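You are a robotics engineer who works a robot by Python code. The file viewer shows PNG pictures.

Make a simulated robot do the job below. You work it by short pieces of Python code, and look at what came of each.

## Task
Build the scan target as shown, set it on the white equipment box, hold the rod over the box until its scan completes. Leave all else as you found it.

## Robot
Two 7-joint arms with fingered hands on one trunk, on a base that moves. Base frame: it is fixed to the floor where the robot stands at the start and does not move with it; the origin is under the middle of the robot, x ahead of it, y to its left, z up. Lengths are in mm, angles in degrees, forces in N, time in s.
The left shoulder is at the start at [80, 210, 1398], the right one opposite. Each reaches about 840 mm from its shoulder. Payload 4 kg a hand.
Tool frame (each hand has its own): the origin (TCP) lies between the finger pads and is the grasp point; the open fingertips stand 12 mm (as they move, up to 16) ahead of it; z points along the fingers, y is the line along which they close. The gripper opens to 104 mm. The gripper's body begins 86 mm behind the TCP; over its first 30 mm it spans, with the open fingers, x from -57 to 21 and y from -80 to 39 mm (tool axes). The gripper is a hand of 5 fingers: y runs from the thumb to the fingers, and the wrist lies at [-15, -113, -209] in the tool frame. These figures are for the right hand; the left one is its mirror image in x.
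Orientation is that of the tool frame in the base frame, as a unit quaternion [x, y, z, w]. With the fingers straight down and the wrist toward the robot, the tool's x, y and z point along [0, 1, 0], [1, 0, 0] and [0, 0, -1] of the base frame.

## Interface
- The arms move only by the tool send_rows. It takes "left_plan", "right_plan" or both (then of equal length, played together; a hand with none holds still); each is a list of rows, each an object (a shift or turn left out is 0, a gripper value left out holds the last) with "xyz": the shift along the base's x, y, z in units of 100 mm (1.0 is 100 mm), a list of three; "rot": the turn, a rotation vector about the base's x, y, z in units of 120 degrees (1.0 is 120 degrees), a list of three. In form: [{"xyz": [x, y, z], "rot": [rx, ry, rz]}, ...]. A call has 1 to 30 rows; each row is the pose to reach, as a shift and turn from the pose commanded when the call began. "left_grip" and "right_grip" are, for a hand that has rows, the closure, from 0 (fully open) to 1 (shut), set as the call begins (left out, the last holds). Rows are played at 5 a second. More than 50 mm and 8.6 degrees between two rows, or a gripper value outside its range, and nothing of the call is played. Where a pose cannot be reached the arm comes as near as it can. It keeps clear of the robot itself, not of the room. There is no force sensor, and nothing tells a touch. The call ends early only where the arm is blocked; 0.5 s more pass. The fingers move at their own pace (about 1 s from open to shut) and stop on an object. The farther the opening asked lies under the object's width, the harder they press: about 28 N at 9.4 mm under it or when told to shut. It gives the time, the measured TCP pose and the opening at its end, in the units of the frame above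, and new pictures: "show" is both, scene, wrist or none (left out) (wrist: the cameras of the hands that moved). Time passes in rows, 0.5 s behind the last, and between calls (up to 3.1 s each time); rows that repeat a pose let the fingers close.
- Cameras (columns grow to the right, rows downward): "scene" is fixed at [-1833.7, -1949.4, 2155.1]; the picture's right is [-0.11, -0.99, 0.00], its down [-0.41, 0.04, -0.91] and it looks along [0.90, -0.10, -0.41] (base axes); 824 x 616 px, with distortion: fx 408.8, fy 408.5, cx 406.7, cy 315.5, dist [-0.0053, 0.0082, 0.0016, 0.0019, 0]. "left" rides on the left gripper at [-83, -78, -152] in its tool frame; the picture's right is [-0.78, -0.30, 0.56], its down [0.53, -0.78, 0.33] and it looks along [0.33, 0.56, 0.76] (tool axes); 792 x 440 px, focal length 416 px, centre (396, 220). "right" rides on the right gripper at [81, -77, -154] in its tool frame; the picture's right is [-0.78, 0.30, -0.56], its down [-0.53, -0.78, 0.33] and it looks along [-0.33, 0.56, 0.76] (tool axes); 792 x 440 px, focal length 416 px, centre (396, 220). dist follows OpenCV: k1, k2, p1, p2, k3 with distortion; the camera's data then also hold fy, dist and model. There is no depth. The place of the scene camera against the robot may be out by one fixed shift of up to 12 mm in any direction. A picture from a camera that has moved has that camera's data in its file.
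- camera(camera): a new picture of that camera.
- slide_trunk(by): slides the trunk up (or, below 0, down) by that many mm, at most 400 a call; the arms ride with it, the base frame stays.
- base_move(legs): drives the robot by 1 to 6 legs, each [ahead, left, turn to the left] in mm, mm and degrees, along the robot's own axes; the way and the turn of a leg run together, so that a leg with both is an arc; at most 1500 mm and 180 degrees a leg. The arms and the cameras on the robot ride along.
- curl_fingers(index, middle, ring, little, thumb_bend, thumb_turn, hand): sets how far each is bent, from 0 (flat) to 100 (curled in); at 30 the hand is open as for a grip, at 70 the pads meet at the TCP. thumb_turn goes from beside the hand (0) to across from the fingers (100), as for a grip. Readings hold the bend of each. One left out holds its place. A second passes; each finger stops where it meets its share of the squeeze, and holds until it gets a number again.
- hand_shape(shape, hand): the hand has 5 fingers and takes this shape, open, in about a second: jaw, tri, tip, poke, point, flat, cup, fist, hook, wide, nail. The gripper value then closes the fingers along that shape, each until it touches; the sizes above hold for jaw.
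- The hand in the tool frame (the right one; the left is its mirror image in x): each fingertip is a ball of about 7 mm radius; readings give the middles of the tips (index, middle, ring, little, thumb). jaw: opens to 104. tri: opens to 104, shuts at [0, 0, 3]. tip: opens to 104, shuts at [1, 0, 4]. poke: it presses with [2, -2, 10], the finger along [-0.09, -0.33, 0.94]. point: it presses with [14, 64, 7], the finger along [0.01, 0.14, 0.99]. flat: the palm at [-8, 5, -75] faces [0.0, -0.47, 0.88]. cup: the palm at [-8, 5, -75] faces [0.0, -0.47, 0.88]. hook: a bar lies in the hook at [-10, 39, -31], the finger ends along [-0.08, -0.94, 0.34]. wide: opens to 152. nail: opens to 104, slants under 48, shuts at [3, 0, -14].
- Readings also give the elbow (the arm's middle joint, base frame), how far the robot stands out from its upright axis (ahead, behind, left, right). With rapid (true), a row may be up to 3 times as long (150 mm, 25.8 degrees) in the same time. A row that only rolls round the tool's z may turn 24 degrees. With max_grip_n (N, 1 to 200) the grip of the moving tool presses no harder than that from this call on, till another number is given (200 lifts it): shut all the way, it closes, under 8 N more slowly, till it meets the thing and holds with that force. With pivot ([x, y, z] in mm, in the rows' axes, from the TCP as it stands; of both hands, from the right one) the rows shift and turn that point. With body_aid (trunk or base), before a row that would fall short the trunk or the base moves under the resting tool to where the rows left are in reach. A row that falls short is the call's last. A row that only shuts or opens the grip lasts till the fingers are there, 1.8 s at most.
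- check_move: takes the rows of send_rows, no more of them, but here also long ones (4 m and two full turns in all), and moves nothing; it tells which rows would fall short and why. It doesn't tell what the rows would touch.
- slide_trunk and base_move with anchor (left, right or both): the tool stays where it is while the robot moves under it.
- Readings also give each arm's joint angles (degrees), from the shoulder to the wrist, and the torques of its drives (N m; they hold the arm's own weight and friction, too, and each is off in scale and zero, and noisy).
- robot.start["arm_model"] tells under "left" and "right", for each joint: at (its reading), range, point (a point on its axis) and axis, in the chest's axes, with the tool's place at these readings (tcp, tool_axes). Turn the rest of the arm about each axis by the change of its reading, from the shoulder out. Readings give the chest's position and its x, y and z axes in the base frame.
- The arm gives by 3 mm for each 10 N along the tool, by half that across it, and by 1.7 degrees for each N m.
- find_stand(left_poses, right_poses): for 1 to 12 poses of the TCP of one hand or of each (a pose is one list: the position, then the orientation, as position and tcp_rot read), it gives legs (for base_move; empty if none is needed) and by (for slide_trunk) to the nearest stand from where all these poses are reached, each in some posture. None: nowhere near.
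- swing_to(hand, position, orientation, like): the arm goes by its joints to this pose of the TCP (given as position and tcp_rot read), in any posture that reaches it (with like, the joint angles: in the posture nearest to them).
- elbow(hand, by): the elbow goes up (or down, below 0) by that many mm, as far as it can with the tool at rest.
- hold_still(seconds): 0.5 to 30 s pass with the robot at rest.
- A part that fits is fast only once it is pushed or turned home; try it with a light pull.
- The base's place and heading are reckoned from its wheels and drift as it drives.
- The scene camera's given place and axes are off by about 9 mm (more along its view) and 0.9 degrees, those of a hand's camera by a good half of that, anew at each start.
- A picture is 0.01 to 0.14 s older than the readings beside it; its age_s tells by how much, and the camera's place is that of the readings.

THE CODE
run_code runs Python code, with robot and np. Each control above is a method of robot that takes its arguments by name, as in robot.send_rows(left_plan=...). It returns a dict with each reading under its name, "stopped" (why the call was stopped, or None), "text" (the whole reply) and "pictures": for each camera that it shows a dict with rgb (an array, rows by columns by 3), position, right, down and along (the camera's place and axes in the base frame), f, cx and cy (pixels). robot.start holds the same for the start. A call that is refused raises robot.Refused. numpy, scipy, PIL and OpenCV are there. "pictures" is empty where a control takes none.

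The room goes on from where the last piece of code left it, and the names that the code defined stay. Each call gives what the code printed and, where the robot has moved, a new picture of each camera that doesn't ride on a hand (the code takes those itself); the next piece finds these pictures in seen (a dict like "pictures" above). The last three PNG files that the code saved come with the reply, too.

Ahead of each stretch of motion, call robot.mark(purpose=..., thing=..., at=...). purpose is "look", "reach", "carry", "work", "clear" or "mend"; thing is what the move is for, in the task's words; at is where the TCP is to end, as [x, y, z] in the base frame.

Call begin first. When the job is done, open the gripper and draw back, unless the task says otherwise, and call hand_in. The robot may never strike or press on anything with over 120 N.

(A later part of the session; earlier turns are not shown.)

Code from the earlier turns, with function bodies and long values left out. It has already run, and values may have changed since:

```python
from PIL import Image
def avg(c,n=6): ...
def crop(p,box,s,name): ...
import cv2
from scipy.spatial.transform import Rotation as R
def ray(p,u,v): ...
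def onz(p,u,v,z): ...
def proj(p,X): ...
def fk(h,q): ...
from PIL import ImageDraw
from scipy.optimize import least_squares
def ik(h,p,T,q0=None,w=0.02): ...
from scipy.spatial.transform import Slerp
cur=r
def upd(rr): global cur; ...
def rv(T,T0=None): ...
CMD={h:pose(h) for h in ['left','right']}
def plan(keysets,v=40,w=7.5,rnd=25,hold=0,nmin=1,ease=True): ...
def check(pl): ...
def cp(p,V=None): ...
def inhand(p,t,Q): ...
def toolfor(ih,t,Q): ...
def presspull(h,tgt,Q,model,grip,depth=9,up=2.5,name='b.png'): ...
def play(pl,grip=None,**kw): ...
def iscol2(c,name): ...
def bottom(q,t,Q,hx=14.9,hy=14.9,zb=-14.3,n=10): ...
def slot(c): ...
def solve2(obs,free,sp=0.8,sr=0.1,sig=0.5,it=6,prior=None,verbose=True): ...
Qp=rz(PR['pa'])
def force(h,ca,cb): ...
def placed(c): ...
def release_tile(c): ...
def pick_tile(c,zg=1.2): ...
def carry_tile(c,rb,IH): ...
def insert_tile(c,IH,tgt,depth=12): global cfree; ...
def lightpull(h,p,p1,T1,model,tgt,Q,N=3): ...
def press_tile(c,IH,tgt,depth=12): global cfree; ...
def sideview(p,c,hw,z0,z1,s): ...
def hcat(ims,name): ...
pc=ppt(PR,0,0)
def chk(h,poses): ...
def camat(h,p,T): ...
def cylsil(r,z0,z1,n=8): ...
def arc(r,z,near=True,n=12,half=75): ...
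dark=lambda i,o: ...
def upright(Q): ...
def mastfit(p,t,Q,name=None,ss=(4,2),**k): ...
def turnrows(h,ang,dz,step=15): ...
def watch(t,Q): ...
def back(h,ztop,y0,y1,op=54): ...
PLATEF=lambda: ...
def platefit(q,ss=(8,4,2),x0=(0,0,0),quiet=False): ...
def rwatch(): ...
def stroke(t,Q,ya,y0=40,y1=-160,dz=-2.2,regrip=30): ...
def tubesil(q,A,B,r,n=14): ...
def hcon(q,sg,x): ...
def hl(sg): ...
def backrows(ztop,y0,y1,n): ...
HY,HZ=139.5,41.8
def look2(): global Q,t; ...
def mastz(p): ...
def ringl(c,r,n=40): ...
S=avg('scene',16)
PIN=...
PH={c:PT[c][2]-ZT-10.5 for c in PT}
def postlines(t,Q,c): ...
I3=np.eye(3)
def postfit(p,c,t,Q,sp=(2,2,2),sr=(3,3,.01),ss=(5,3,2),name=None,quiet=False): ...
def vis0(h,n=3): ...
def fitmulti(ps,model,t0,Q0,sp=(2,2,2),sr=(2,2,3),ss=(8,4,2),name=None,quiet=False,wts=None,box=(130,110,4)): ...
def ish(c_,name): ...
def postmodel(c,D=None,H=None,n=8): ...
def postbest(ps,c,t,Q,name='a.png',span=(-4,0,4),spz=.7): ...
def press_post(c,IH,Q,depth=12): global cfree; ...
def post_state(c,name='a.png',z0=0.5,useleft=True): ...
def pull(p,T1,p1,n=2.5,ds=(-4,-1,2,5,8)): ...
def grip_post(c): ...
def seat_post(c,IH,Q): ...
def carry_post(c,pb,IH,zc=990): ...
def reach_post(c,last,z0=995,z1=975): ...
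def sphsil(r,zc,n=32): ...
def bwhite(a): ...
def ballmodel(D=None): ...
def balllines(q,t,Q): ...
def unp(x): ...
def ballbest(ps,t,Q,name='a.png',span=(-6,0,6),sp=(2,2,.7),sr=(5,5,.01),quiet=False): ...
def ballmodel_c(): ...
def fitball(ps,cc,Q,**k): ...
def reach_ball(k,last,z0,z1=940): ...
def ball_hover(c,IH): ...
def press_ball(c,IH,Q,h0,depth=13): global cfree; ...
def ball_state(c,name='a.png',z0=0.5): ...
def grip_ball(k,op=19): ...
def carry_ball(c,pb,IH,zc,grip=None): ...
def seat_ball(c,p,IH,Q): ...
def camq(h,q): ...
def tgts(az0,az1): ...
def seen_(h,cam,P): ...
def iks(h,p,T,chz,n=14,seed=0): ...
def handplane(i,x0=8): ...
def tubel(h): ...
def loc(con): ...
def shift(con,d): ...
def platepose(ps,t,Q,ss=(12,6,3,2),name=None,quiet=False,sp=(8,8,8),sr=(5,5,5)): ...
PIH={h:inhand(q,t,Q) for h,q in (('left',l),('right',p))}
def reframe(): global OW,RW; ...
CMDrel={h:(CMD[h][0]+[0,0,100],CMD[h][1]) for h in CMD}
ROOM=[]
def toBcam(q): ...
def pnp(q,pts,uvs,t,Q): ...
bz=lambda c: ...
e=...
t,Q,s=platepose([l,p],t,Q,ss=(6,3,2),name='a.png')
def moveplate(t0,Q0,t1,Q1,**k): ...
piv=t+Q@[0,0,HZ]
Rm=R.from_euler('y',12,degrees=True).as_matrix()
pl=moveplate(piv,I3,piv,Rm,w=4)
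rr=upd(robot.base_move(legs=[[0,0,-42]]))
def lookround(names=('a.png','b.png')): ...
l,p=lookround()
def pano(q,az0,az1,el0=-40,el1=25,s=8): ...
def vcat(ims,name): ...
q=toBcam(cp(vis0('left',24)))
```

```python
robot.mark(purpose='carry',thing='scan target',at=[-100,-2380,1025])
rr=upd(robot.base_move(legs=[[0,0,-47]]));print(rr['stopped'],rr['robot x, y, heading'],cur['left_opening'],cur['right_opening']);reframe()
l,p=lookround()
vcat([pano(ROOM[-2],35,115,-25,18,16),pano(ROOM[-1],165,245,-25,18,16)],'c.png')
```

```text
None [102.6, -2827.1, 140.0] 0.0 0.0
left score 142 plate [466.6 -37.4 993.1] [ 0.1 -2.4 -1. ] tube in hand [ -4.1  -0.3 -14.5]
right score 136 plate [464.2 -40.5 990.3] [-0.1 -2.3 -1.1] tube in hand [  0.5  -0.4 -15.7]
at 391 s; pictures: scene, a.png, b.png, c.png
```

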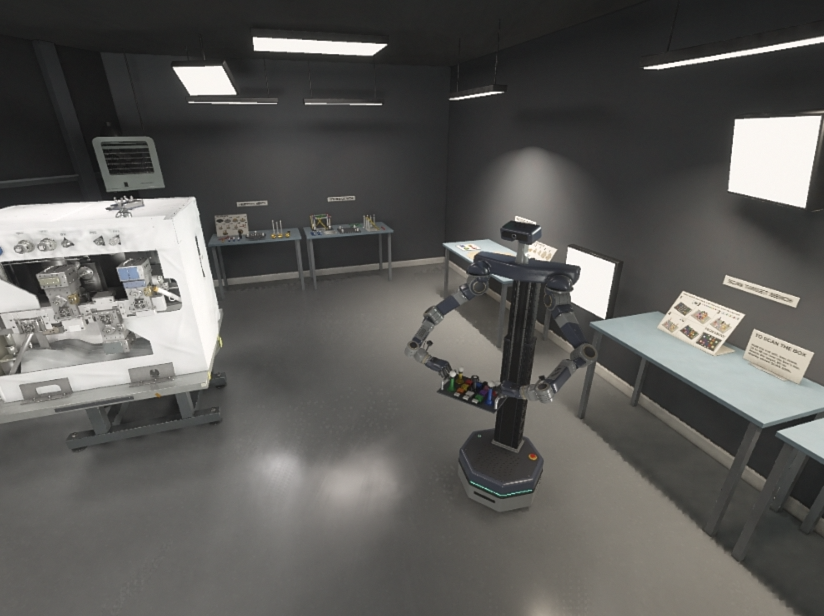

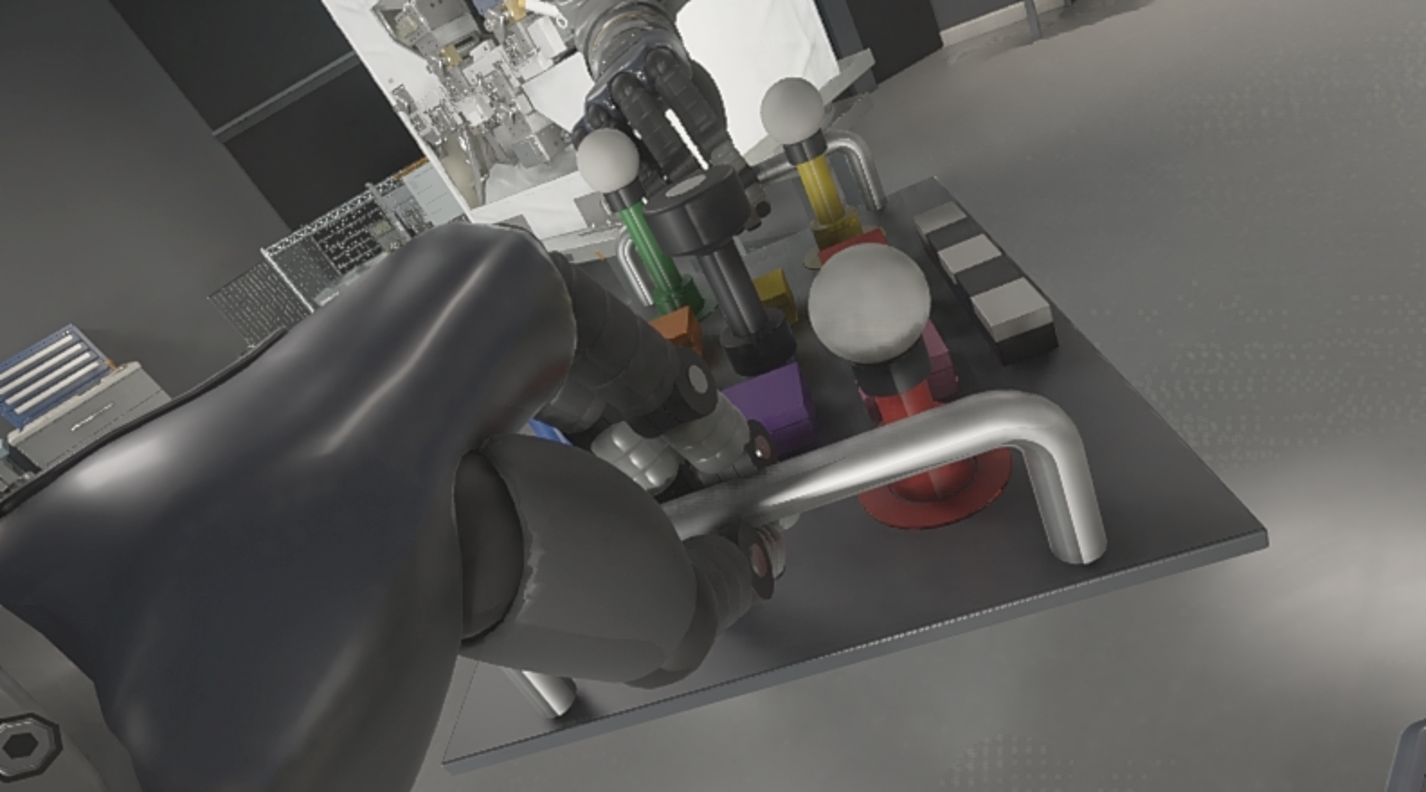

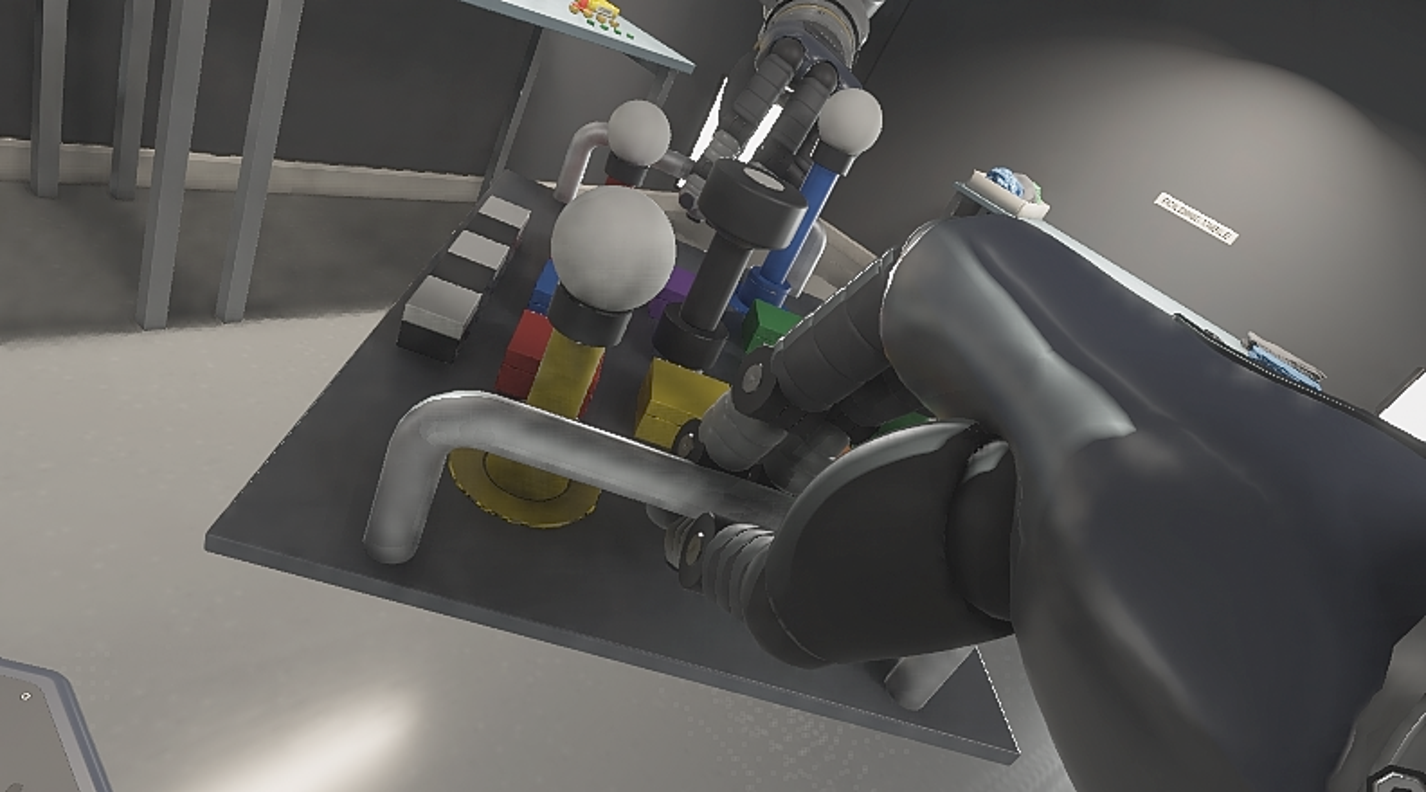

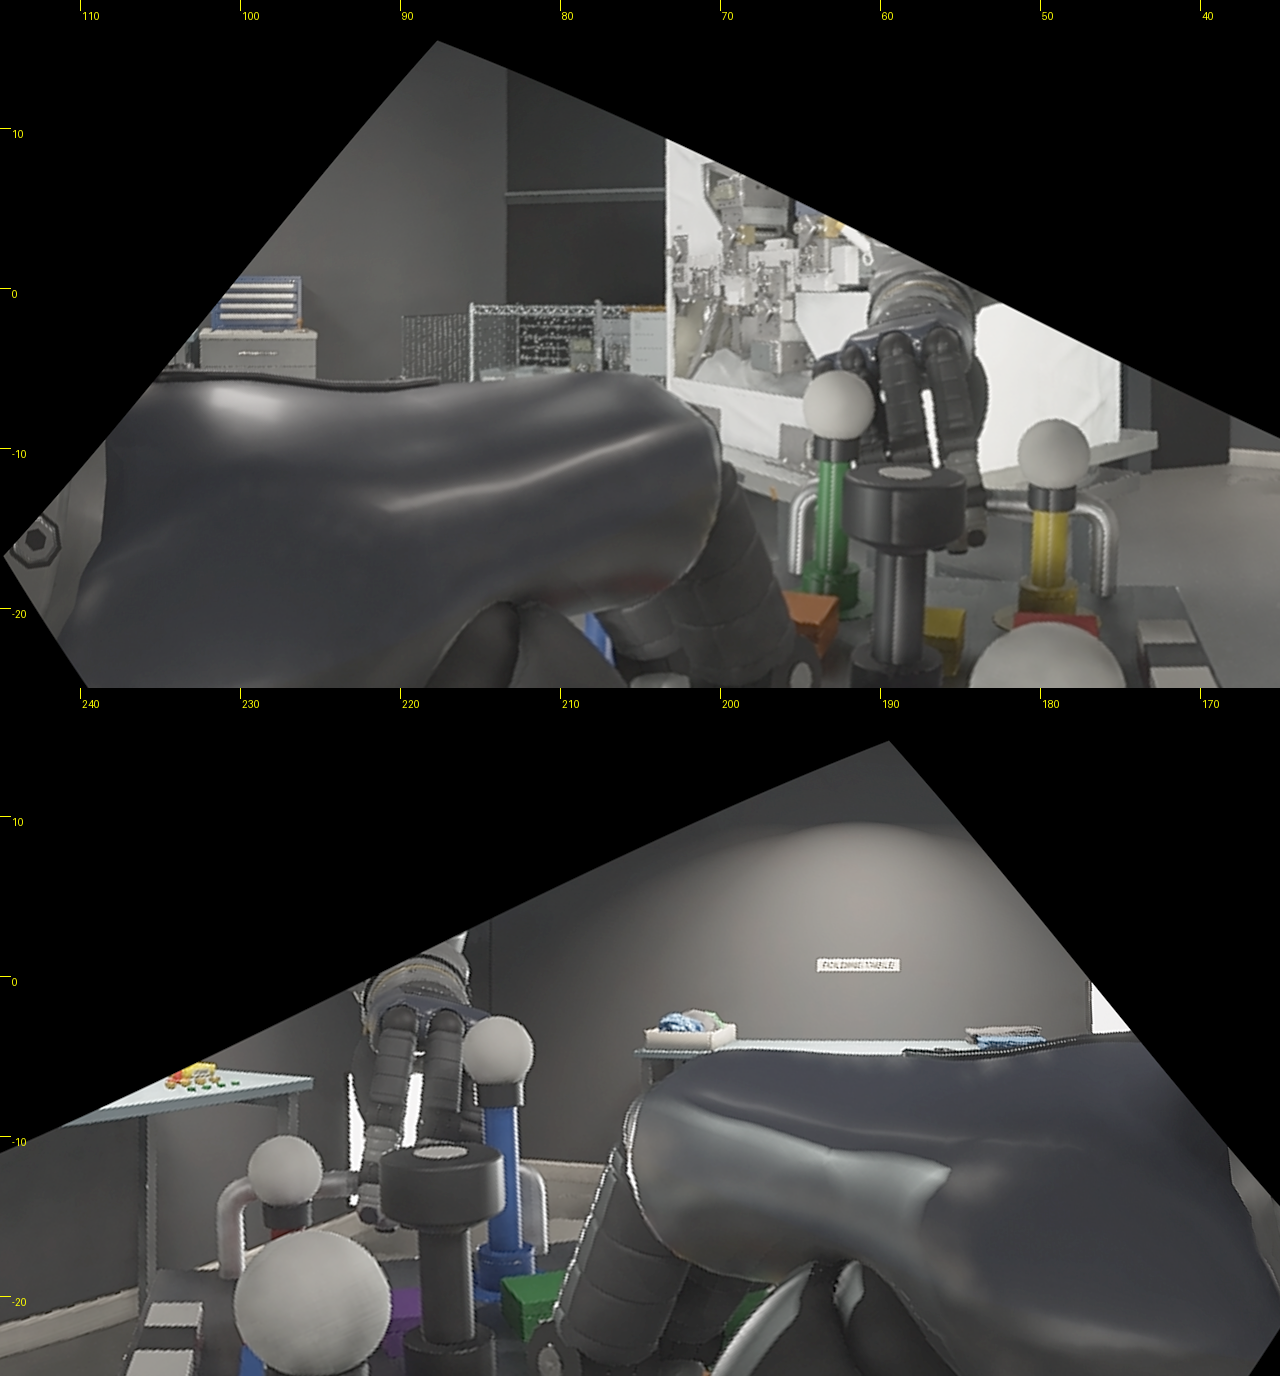

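```python
q=toBcam(cp(vis0('left',24)));vcat([pano(q,66,92,-8,4,50),pano(q,56,76,-14,10,40)],'a.png');print(q['position'])
for nm,(u,v) in dict(FR=(173,218.5),BR=(195,197.3),BL=(10,206),F0=(0,228),ring=(124,216),tipL=(106,209),tipR=(144,203)).items(): print(nm,[onz(S,u,v,z).round() for z in (1650,1690,1730)])
# vertical edges seen from the hand camera: azimuths 73.4 (front-left), 45.1 (back-right)
for nm,(u,v) in dict(FRb=(206,371),BRb=(218,328),FRt=(173,218.5),BRt=(195,197.3)).items():
    o,d=ray(S,u,v);print(nm,np.degrees(np.arctan2(d[1],d[0])),np.degrees(np.arcsin(d[2])))
```

```text
[ -372.9 -2736.7  1130.7]
FR [array([ 898., -762., 1650.]), array([ 682., -856., 1690.]), array([ 465., -950., 1730.])]
BR [array([1816., -575., 1650.]), array([1527., -684., 1690.]), array([1238., -793., 1730.])]
BL [array([1523.,  622., 1650.]), array([1257.,  418., 1690.]), array([ 991.,  215., 1730.])]
F0 [array([ 720.,  103., 1650.]), array([ 518.,  -59., 1690.]), array([ 316., -222., 1730.])]
ring [array([1023., -409., 1650.]), array([ 797., -531., 1690.]), array([ 570., -653., 1730.])]
tipL [array([1313., -146., 1650.]), array([1064., -289., 1690.]), array([ 815., -432., 1730.])]
tipR [array([1559., -290., 1650.]), array([1290., -422., 1690.]), array([1022., -553., 1730.])]
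FRb 23.817913050190565 -28.62440602593391
BRb 21.131941613365964 -23.637262543340423
FRt 23.494244337679792 -9.62454589361763
BRt 20.631063284878625 -7.380152846545389
at 391 s; pictures: a.png
```

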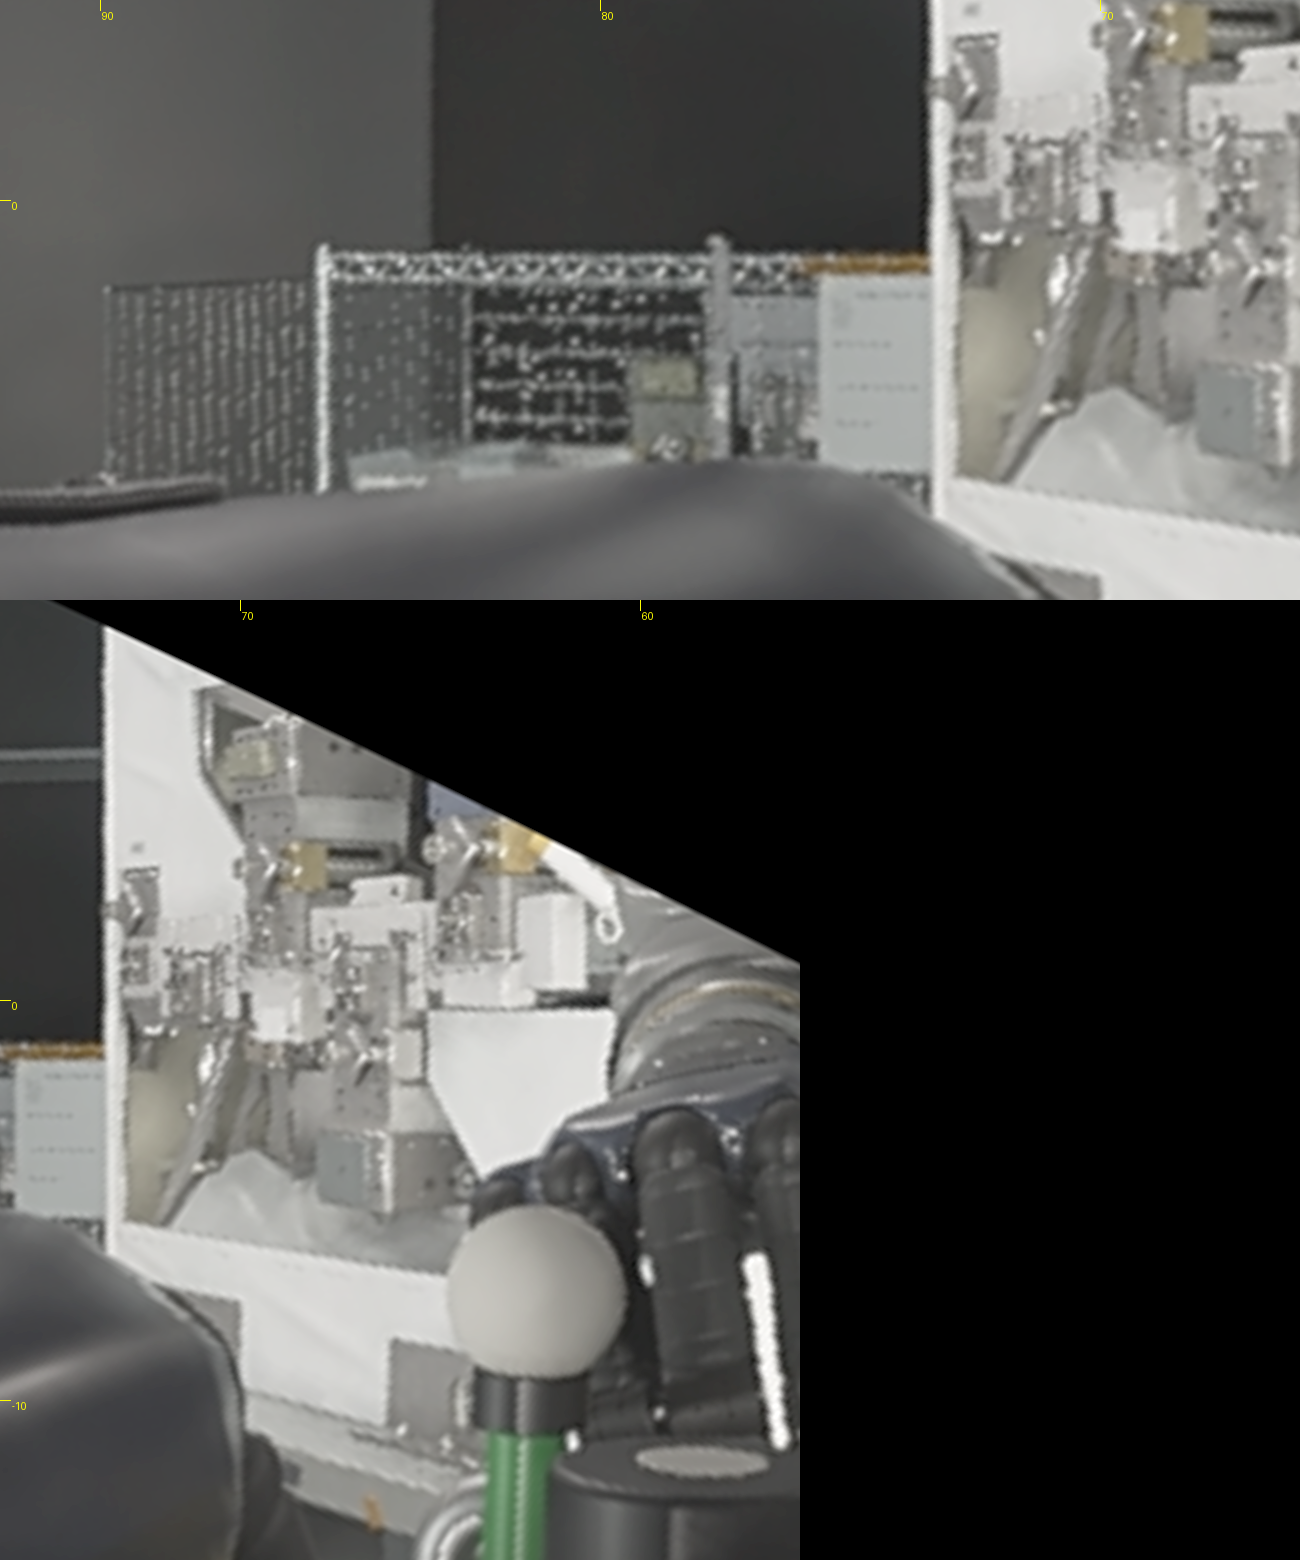

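```python
l,p=lookround((None,None))
PL={h:(q['vt']+q['vT']@PIH[h][0],q['vT']@PIH[h][1]) for h,q in (('left',l),('right',p))}
for h,q in (('left',l),('right',p)): print(h,q['vt'],CMD[h][0],CMDrel[h][0],cur[h+'_joint angles'])
tP=(PL['left'][0]+PL['right'][0])/2;QP=PL['left'][1]
def handfor(h,t1,Q1,roll,yaw=0,base=None,tq=None):
    p0,T0=(base or CMD)[h];t0,Q0=tq or (tP,QP);s=1 if h=='left' else -1
    a=np.array([0,s*HY,HZ]);pl_=Q0.T@(p0-t0);Tl=Q0.T@T0
    Rm=R.from_euler('z',s*yaw,degrees=True).as_matrix()@R.from_euler('x',-s*roll,degrees=True).as_matrix()
    return t1+Q1@(a+Rm@(pl_-a)),Q1@Rm@Tl
for roll in (15,22,30):
  for x in (430,480,530):
    for z in (1700,1735):
        o=[]
        for h in ('left','right'):
            pp,T=handfor(h,np.array([x,0,z]),I3,roll)
            q,e,m=ik(h,pp-[0,0,1465],T,[25,103,-8,42,121,-93,-34]);pts=fk(h,q)[2]+[0,0,1465]
            o+=['e %.1f m %.0f'%(e,m),q.round().astype(int).tolist(),pts[3].round().astype(int).tolist(),pts[5].round().astype(int).tolist()]
        print(roll,x,z,*o[4:],'|',o[0])
```

```text
left score 141 plate [466.6 -37.4 993.1] [ 0.1 -2.4 -1. ] tube in hand [ -4.1  -0.3 -14.4]
right score 135 plate [464.2 -40.5 990.3] [-0.1 -2.3 -1.1] tube in hand [  0.5  -0.4 -15.6]
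left [ 468.5   94.4 1022.2] [ 465.5   95.7 1021.4] [ 469.5  108.5 1030.3] [45.3, 52.0, -84.3, 56.7, 124.9, -77.0, -88.6]
right [ 457.6 -171.8 1019. ] [ 457.6 -170.8 1019.9] [ 463.3 -167.9 1030.3] [53.8, 50.8, -81.2, 56.5, 120.1, -83.7, -89.6]
15 430 1700 e 0.0 m 14 [30, 106, -19, 47, 129, -101, -17] [328, -361, 1529] [471, -354, 1794] | e 0.0 m 14
15 430 1735 e 0.0 m 11 [27, 113, -17, 37, 127, -104, -17] [325, -345, 1566] [471, -354, 1829] | e 0.0 m 11
15 480 1700 e 0.0 m 9 [25, 112, -22, 29, 126, -106, -28] [333, -335, 1560] [521, -354, 1794] | e 0.0 m 9
15 480 1735 e 0.1 m 2 [20, 122, -17, 13, 118, -110, -31] [323, -307, 1608] [521, -354, 1829] | e 0.1 m 1
15 530 1700 e 7.6 m 0 [17, 121, -7, 2, 103, -111, -42] [330, -289, 1605] [560, -356, 1788] | e 9.9 m 0
15 530 1735 e 19.9 m 0 [18, 124, -1, 2, 98, -108, -39] [324, -288, 1617] [544, -357, 1810] | e 22.0 m 0
22 430 1700 e 0.0 m 19 [28, 100, -14, 53, 127, -96, -15] [337, -356, 1498] [471, -359, 1767] | e 0.0 m 18
22 430 1735 e 0.0 m 17 [27, 107, -12, 45, 126, -98, -15] [336, -345, 1534] [471, -359, 1802] | e 0.0 m 16
22 480 1700 e 0.0 m 15 [25, 105, -17, 36, 126, -100, -25] [341, -337, 1527] [521, -359, 1767] | e 0.0 m 14
22 480 1735 e 0.0 m 10 [22, 114, -14, 25, 123, -103, -27] [336, -321, 1568] [521, -359, 1802] | e 0.0 m 10
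22 530 1700 e 0.2 m 2 [17, 118, -8, 4, 110, -109, -42] [337, -293, 1589] [570, -359, 1767] | e 1.7 m 0
22 530 1735 e 11.0 m 0 [17, 122, 1, 2, 101, -106, -40] [329, -288, 1608] [556, -360, 1792] | e 13.0 m 0
30 430 1700 e 0.0 m 23 [26, 93, -8, 59, 125, -92, -14] [346, -342, 1463] [471, -361, 1737] | e 0.0 m 23
30 430 1735 e 0.0 m 22 [25, 100, -7, 52, 124, -93, -13] [347, -335, 1499] [471, -361, 1772] | e 0.0 m 22
30 480 1700 e 0.0 m 20 [23, 98, -10, 44, 124, -95, -23] [350, -330, 1491] [521, -361, 1737] | e 0.0 m 19
30 480 1735 e 0.0 m 18 [22, 106, -8, 35, 122, -97, -24] [348, -321, 1528] [521, -361, 1772] | e 0.0 m 18
30 530 1700 e 0.0 m 14 [19, 108, -10, 20, 120, -101, -36] [351, -308, 1538] [571, -361, 1737] | e 0.0 m 13
30 530 1735 e 1.0 m 0 [17, 119, 7, 2, 101, -105, -41] [336, -286, 1596] [569, -361, 1771] | e 2.9 m 0
at 391 s; pictures: none, as the robot has not moved
```

```python
S2=avg('scene',16)
crop(S2,(150,300,260,440),7,'a.png');crop(S2,(400,205,610,525),3.4,'b.png')
q=ROOM[2]
for nm,az,el in [('FL foot',71.5,-18.2),('FR foot',61.4,-23.0)]:
    r=q['position'][2]/np.tan(np.radians(-el));print(nm,q['position'][:2]+r*np.array([np.cos(np.radians(az)),np.sin(np.radians(az))]))
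print(onz(S2,78,451,0),onz(S2,214,426,0),onz(S2,219,388,0))
```

```text
FL foot [808.2 145. ]
FR foot [ 992.1 -777.6]
[741.4 215.5   0. ] [ 920.  -695.6    0. ] [1463.6 -572.3    0. ]
at 391 s; pictures: a.png, b.png
```

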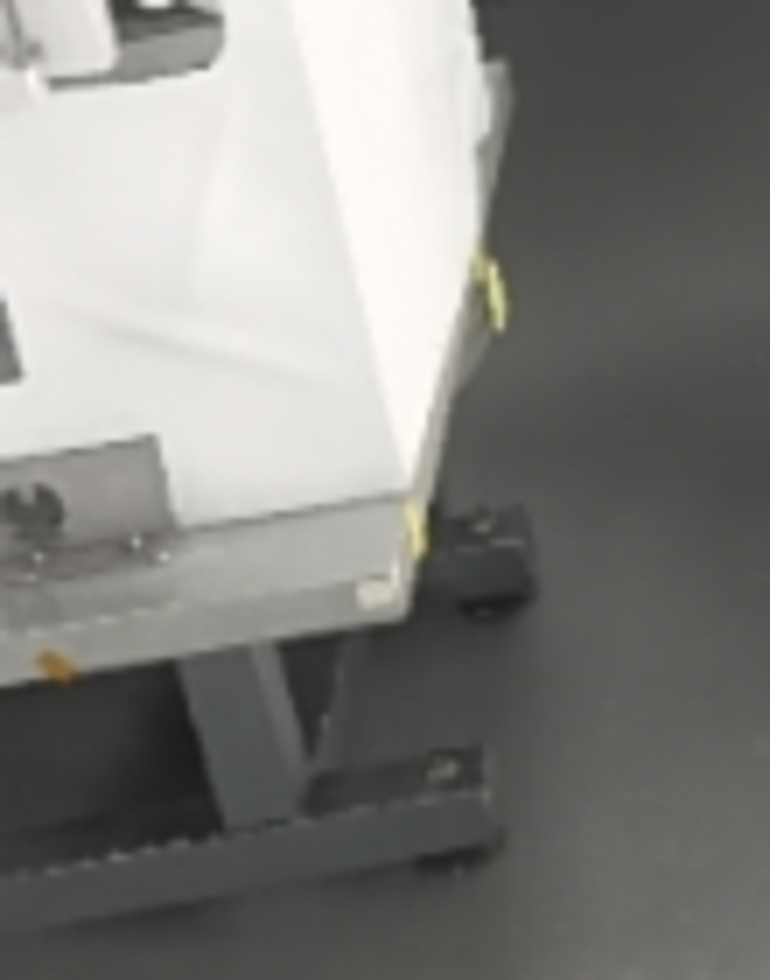

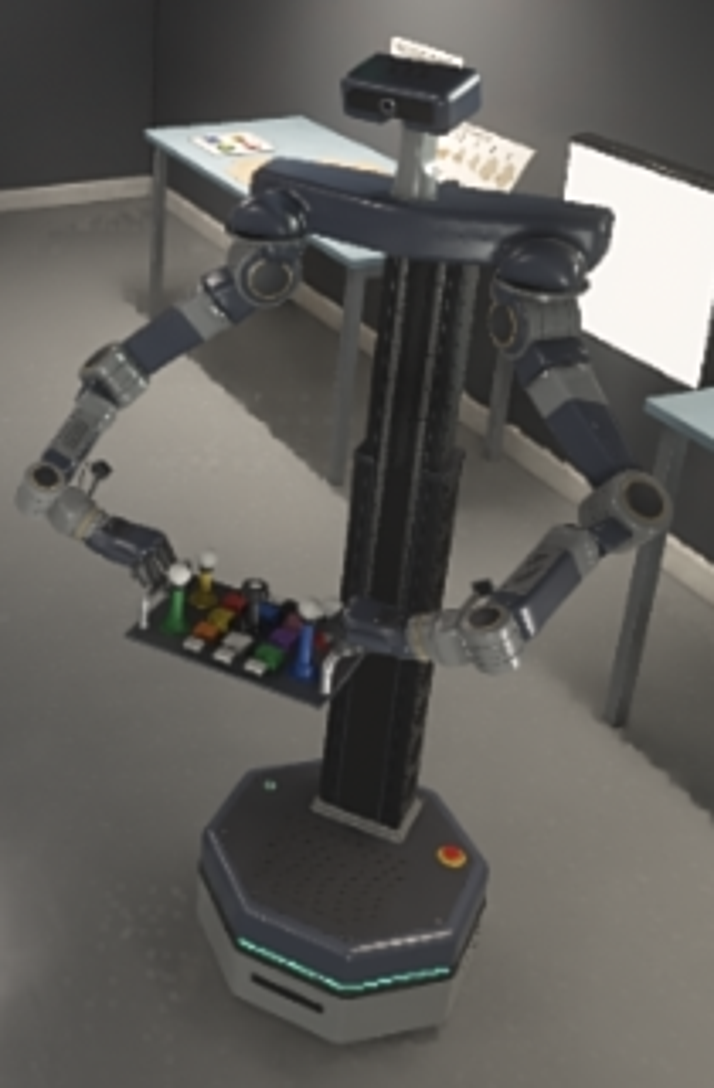

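```python
robot.mark(purpose='carry',thing='scan target',at=[-150,-2430,1770])
upd(robot.slide_trunk(by=min(67,cur['trunk travel left (down, up)'][1])));print(cur['trunk travel left (down, up)'],cur['chest position'])
reframe();l,p=lookround((None,None))
PL={h:(q['vt']+q['vT']@PIH[h][0],q['vT']@PIH[h][1]) for h,q in (('left',l),('right',p))}
tP=(PL['left'][0]+PL['right'][0])/2;QP=R.from_matrix([PL['left'][1],PL['right'][1]]).mean().as_matrix()
def platerows(t1,Q1,roll,n,t0=None,Q0=None,bulge=(0,0,0)):
    t0=tP if t0 is None else t0;Q0=QP if Q0 is None else Q0
    sp=np.ones(n)
    if n>4: sp[0]=.35;sp[1]=.75;sp[-1]=.3;sp[-2]=.7
    s=np.cumsum(sp)/sp.sum();sl=Slerp([0,1],R.from_matrix([Q0,Q1]))
    return {h:[handfor(h,t0+(np.array(t1)-t0)*k+np.array(bulge)*4*k*(1-k),sl(min(k,1)).as_matrix(),roll*k,tq=(t0,Q0)) for k in s] for h in ('left','right')}
QL=R.from_euler('y',-2,degrees=True).as_matrix()
pl=platerows([460,0,1740],QL,24,22);check(pl)
for h in pl:
    q=cur[h+'_joint angles']
    for i,(pp,T) in enumerate(pl[h]):
        q,e,m=ik(h,pp-[0,0,cur['chest position'][2]],T,q)
        if i%4==1: print(h,i,q.round().astype(int).tolist(),round(e,1),round(m))
```

```text
[-840.0, 0.0] [101.3, -2820.3, 1462.5]
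left score 147 plate [ 466.   -36.9 1056.8] [ 0.5 -2.9 -1.2] tube in hand [ -4.2  -0.2 -14.5]
right score 147 plate [ 464.1  -40.9 1057.9] [ 0.3 -2.8 -1.1] tube in hand [  0.4  -2.2 -15.9]
every row is in reach
left fingertips at the last pose, as now bent (base frame): [[-322.0, -2635.0, 1777.0], [-338.0, -2626.0, 1772.0], [-394.0, -2649.0, 1803.0], [-406.0, -2643.0, 1803.0], [-331.0, -2634.0, 1770.0]]
right fingertips at the last pose, as now bent (base frame): [[-158.0, -2446.0, 1777.0], [-168.0, -2431.0, 1770.0], [-158.0, -2373.0, 1805.0], [-166.0, -2363.0, 1805.0], [-161.0, -2436.0, 1769.0]]
left 1 [43, 48, -70, 60, 114, -83, -81] 0.0 32
left 5 [46, 56, -63, 72, 122, -87, -64] 0.0 28
left 9 [42, 65, -48, 75, 127, -91, -48] 0.0 24
left 13 [35, 76, -32, 69, 130, -94, -34] 0.0 21
left 17 [28, 93, -19, 53, 129, -97, -25] 0.0 18
left 21 [23, 111, -11, 32, 124, -101, -25] 0.0 13
right 1 [54, 51, -76, 59, 118, -87, -85] 0.0 28
right 5 [55, 58, -67, 72, 125, -90, -67] 0.0 25
right 9 [50, 66, -51, 75, 130, -93, -49] 0.0 22
right 13 [40, 77, -33, 70, 132, -95, -34] 0.0 20
right 17 [31, 94, -20, 55, 130, -97, -24] 0.0 18
right 21 [24, 111, -12, 34, 124, -101, -23] 0.0 13
at 393 s; pictures: scene
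```

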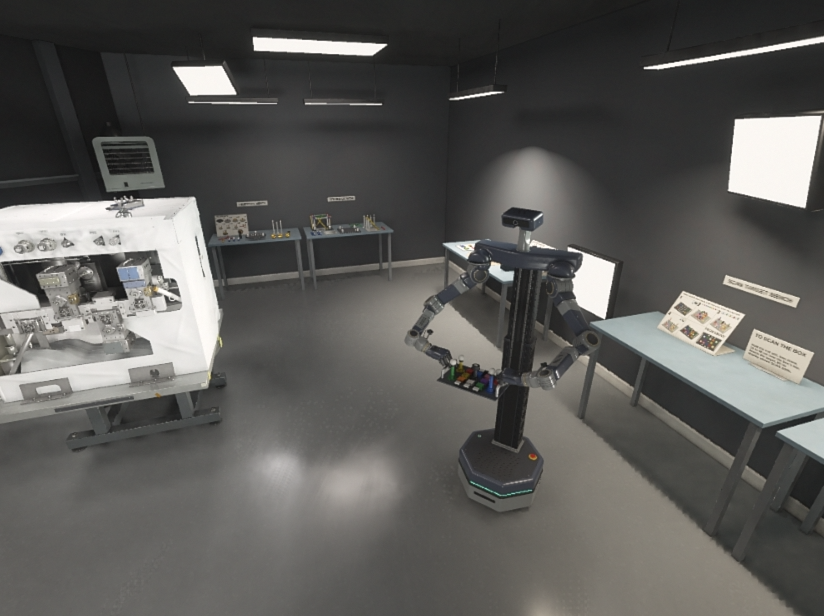

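```python
def replate(names=(None,None)):
    global tP,QP
    l,p=lookround(names)
    PL={h:(q['vt']+q['vT']@PIH[h][0],q['vT']@PIH[h][1]) for h,q in (('left',l),('right',p))}
    tP=(PL['left'][0]+PL['right'][0])/2;QP=R.from_matrix([PL['left'][1],PL['right'][1]]).mean().as_matrix()
    print(cur['left_opening'],cur['right_opening'],[cur['left_fingertips'][i] for i in (0,1,4)],[cur['right_fingertips'][i] for i in (0,1,4)],cur['left_joint angles'],cur['right_joint angles'])
    return l,p
pl=platerows([460,0,1400],QL,14,12);check(pl);play(pl)
l,p=replate(('a.png','b.png'))
```

```text
every row is in reach
left fingertips at the last pose, as now bent (base frame): [[-323.0, -2636.0, 1434.0], [-340.0, -2627.0, 1430.0], [-392.0, -2646.0, 1470.0], [-403.0, -2640.0, 1471.0], [-333.0, -2636.0, 1428.0]]
right fingertips at the last pose, as now bent (base frame): [[-158.0, -2445.0, 1434.0], [-167.0, -2429.0, 1429.0], [-161.0, -2377.0, 1472.0], [-168.0, -2366.0, 1472.0], [-159.0, -2434.0, 1428.0]]
left score 22 plate [ 469.8   -1.4 1436.8] [-12.3 -13.6   1. ] tube in hand [ -2.3   0.5 -18. ]
right score 31 plate [ 462.8    9.8 1435.2] [14.9 -9.   0.7] tube in hand [ -4.2   0.  -10.3]
0.0 0.0 [[-7.7, 2.8, 3.4], [9.8, -2.3, 0.1], [-0.3, -4.5, 1.8]] [[8.9, 2.1, 3.4], [-9.7, -3.7, 0.1], [0.3, -5.1, 1.7]] [51.2, 71.9, -57.1, 76.6, 141.6, -86.6, -51.0] [51.9, 74.2, -60.4, 78.5, 142.9, -83.5, -50.8]
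at 395 s; pictures: scene, a.png, b.png
```

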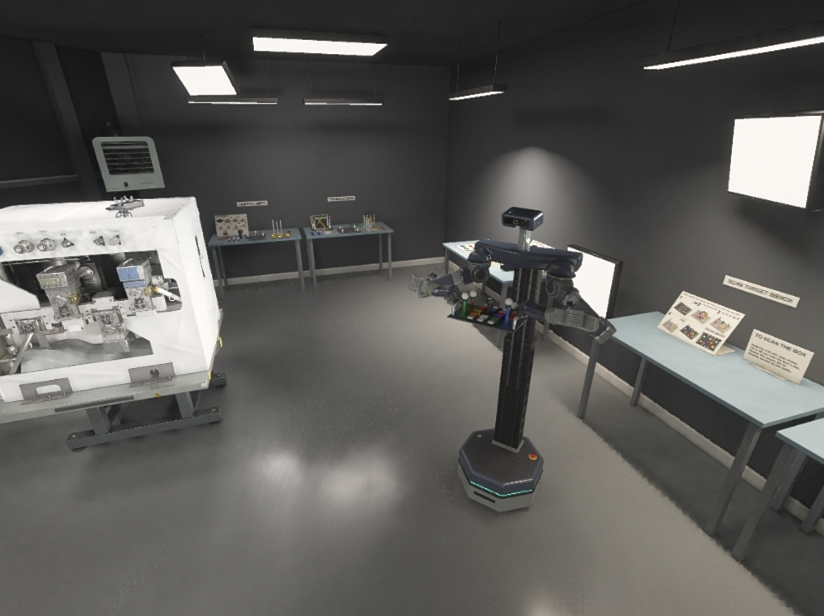

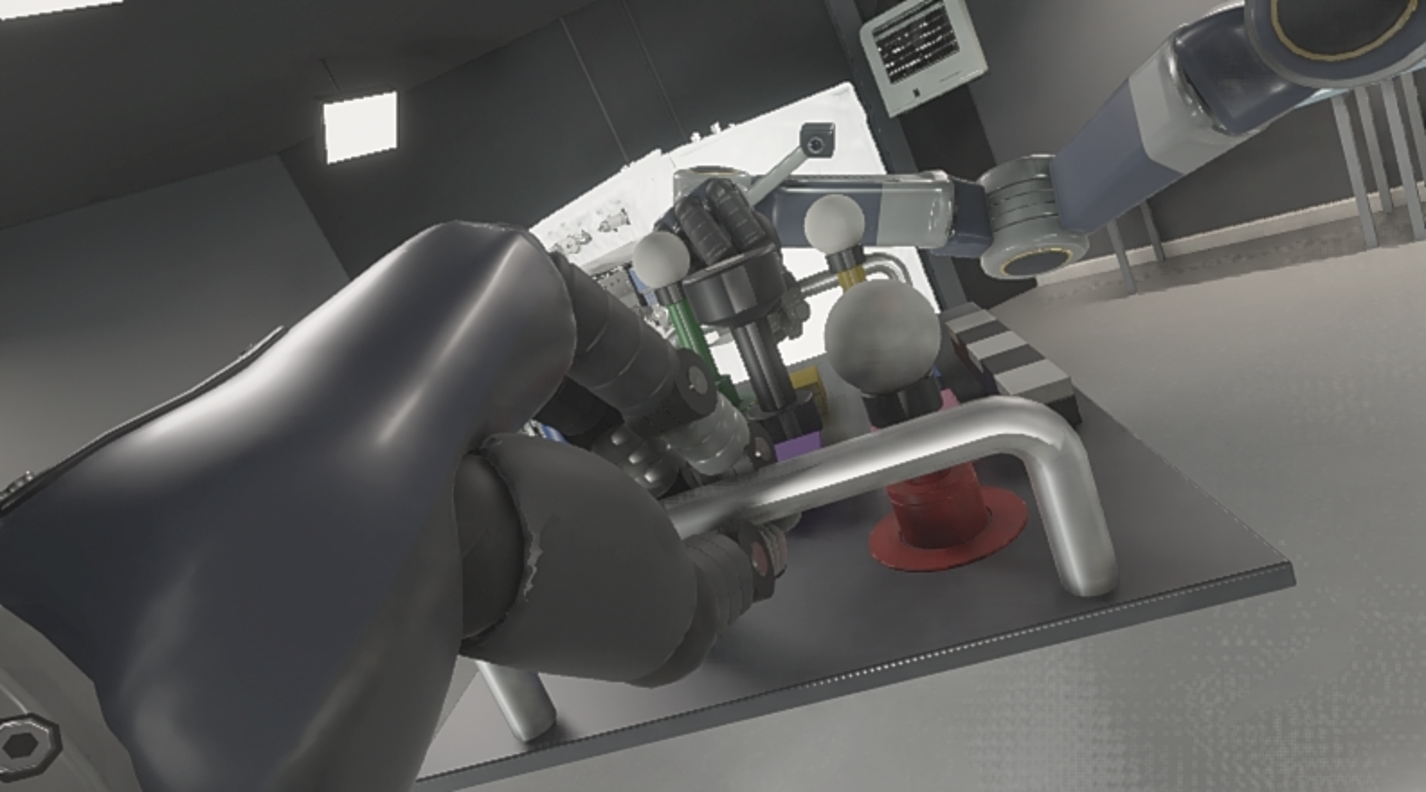

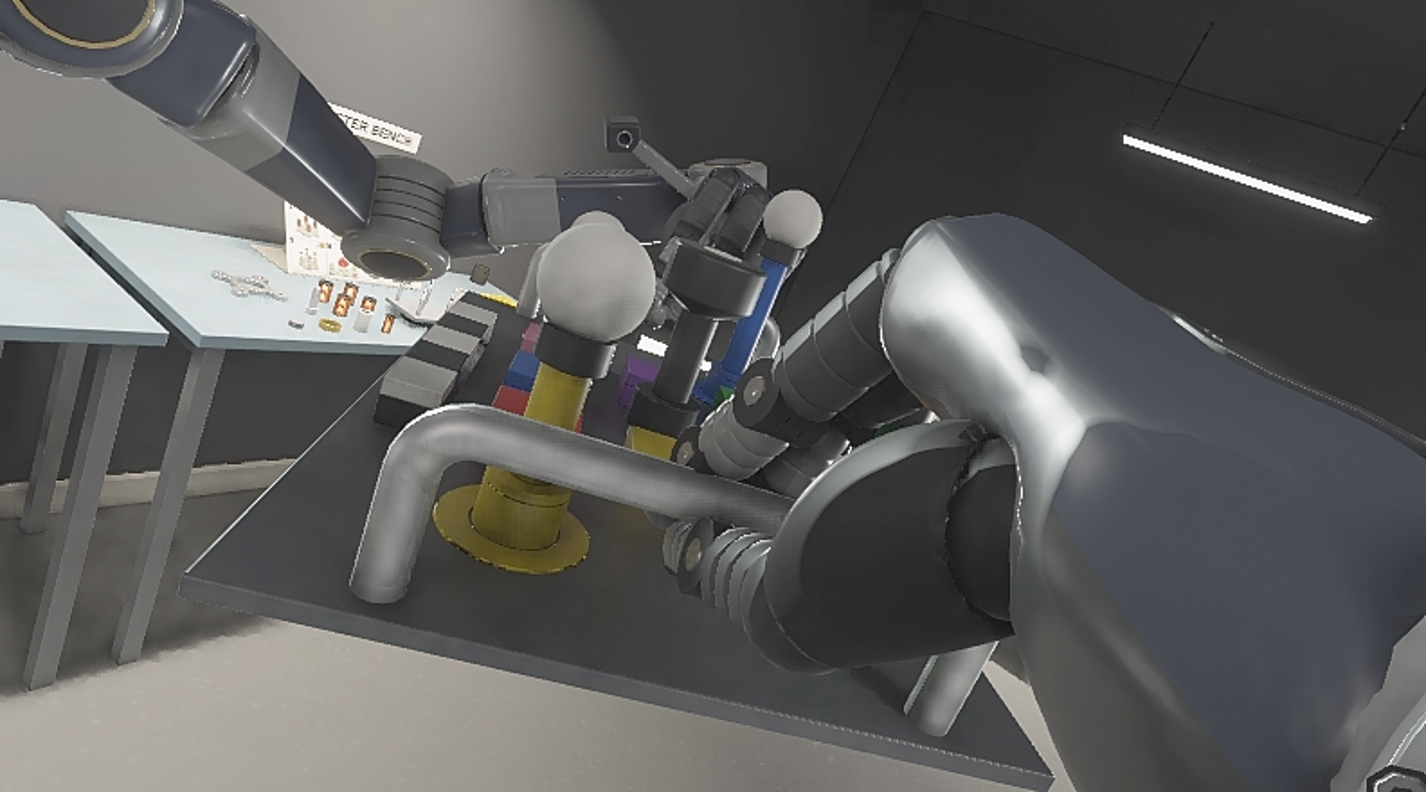

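```python
def lookround(names=(None,None),guess=None):
    l=vis0('left',6);p=vis0('right',6)
    for q,h,nm in ((l,'left',names[0]),(p,'right',names[1])):
        t0,Q0=guess or (q['vt']+q['vT']@PIH[h][0],q['vT']@PIH[h][1]);t0=np.array(t0,float);pv=t0+Q0@[0,0,HZ];rs=[]
        for a in (0,-4,4,-8,8,-12,12):
            Q1=R.from_euler('y',a,degrees=True).as_matrix()@Q0;rs.append(platepose([q],pv-Q1@[0,0,HZ],Q1,ss=(14,8,4,2) if guess else (8,4,2),quiet=True))
            if rs[-1][2]>120: break
        t,Q,s=max(rs,key=lambda r:r[2]);PIH[h]=inhand(q,t,Q)
        print(h,'score %.0f'%s,'plate',t.round(1),rv(Q,I3).round(1),'tube in hand',q['vT'].T@(t+Q@[0,HY if h=='left' else -HY,HZ]-q['vt']))
        ROOM.append(toBcam(cp(q)))
        if nm: Image.fromarray(np.clip(255*(q['rgb']/255.)**0.75,0,255).astype(np.uint8)).resize((1426,792),Image.BICUBIC).save(nm)
    return l,p
def replate(names=(None,None),guess=None):
    global tP,QP
    l,p=lookround(names,guess)
    PL={h:(q['vt']+q['vT']@PIH[h][0],q['vT']@PIH[h][1]) for h,q in (('left',l),('right',p))}
    tP=(PL['left'][0]+PL['right'][0])/2;QP=R.from_matrix([PL['left'][1],PL['right'][1]]).mean().as_matrix()
    print(cur['left_opening'],cur['right_opening'],cur['left_joint angles'],cur['right_joint angles'])
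    return l,p
l,p=replate(guess=([460,0,1400],QL))
vcat([pano(ROOM[-2],35,85,-6,22,26)],'a.png');print(ROOM[-2]['position'])
```

```text
left score 90 plate [ 462.2    2.6 1403.1] [ 0.2 -3.5  0.4] tube in hand [ -4.2   0.5 -15.3]
right score 106 plate [ 458.9   -1.4 1402.5] [ 0.2 -3.2  0.4] tube in hand [  0.1  -1.5 -16.1]
0.0 0.0 [51.2, 71.9, -57.1, 76.6, 141.6, -86.6, -51.0] [51.9, 74.2, -60.4, 78.5, 142.9, -83.5, -50.8]
[ -403.5 -2787.6  1504.9]
at 395 s; pictures: a.png
```

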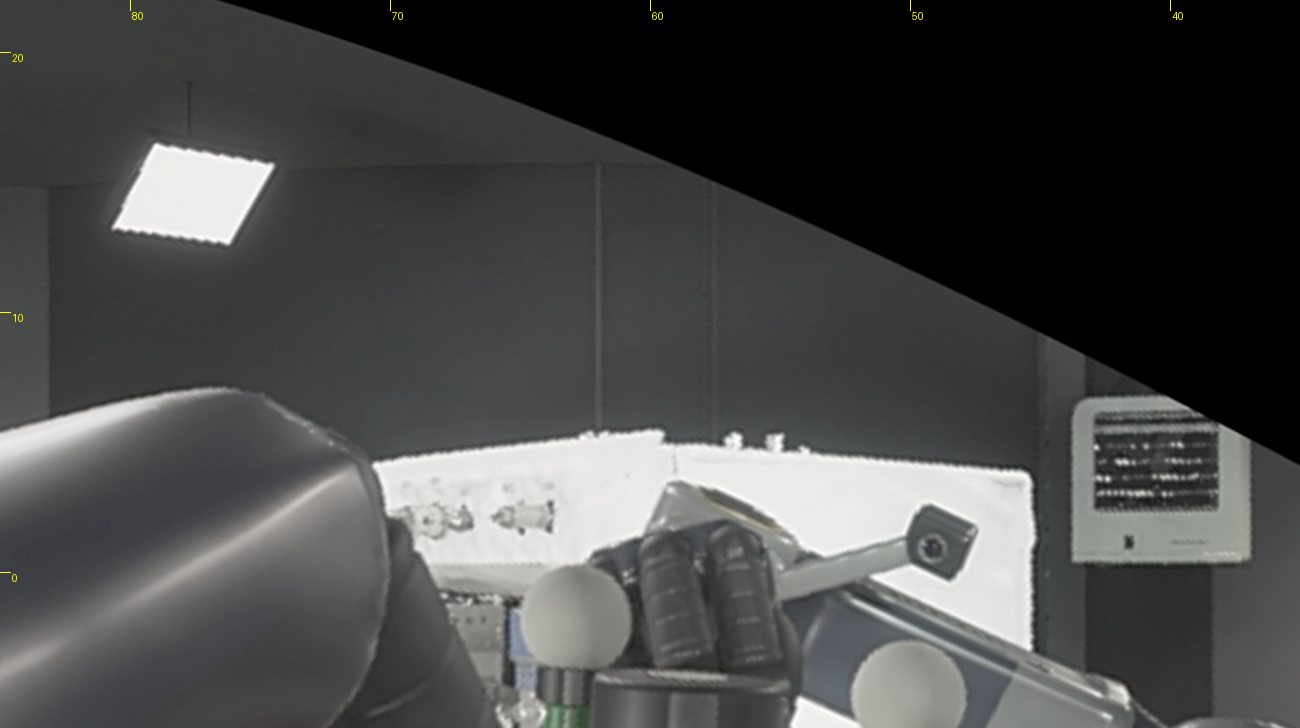

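```python
robot.mark(purpose='carry',thing='scan target',at=[-370,900,1430])
rr=upd(robot.base_move(legs=[[600,0,-44],[1400,0,0],[1400,0,0]]));print(rr['stopped'],rr['robot x, y, heading'],cur['left_opening'],cur['right_opening'],cur['stands out']);reframe()
l,p=replate(('a.png','b.png'))
```

```text
None [-485.9, 494.7, 96.4] 0.0 0.0 [557.0, 270.0, 510.0, 517.0]
left score 184 plate [ 463.7    6.7 1402.5] [ 0.  -4.2  0.4] tube in hand [ -4.7  -0.6 -15.9]
right score 175 plate [ 463.4    2.6 1403.7] [ 0.2 -4.   0.5] tube in hand [  0.3  -1.5 -16.1]
0.0 0.0 [51.3, 71.8, -57.1, 76.8, 141.6, -86.5, -50.9] [52.0, 74.1, -60.2, 78.7, 143.0, -83.4, -50.7]
at 416 s; pictures: scene, a.png, b.png
```

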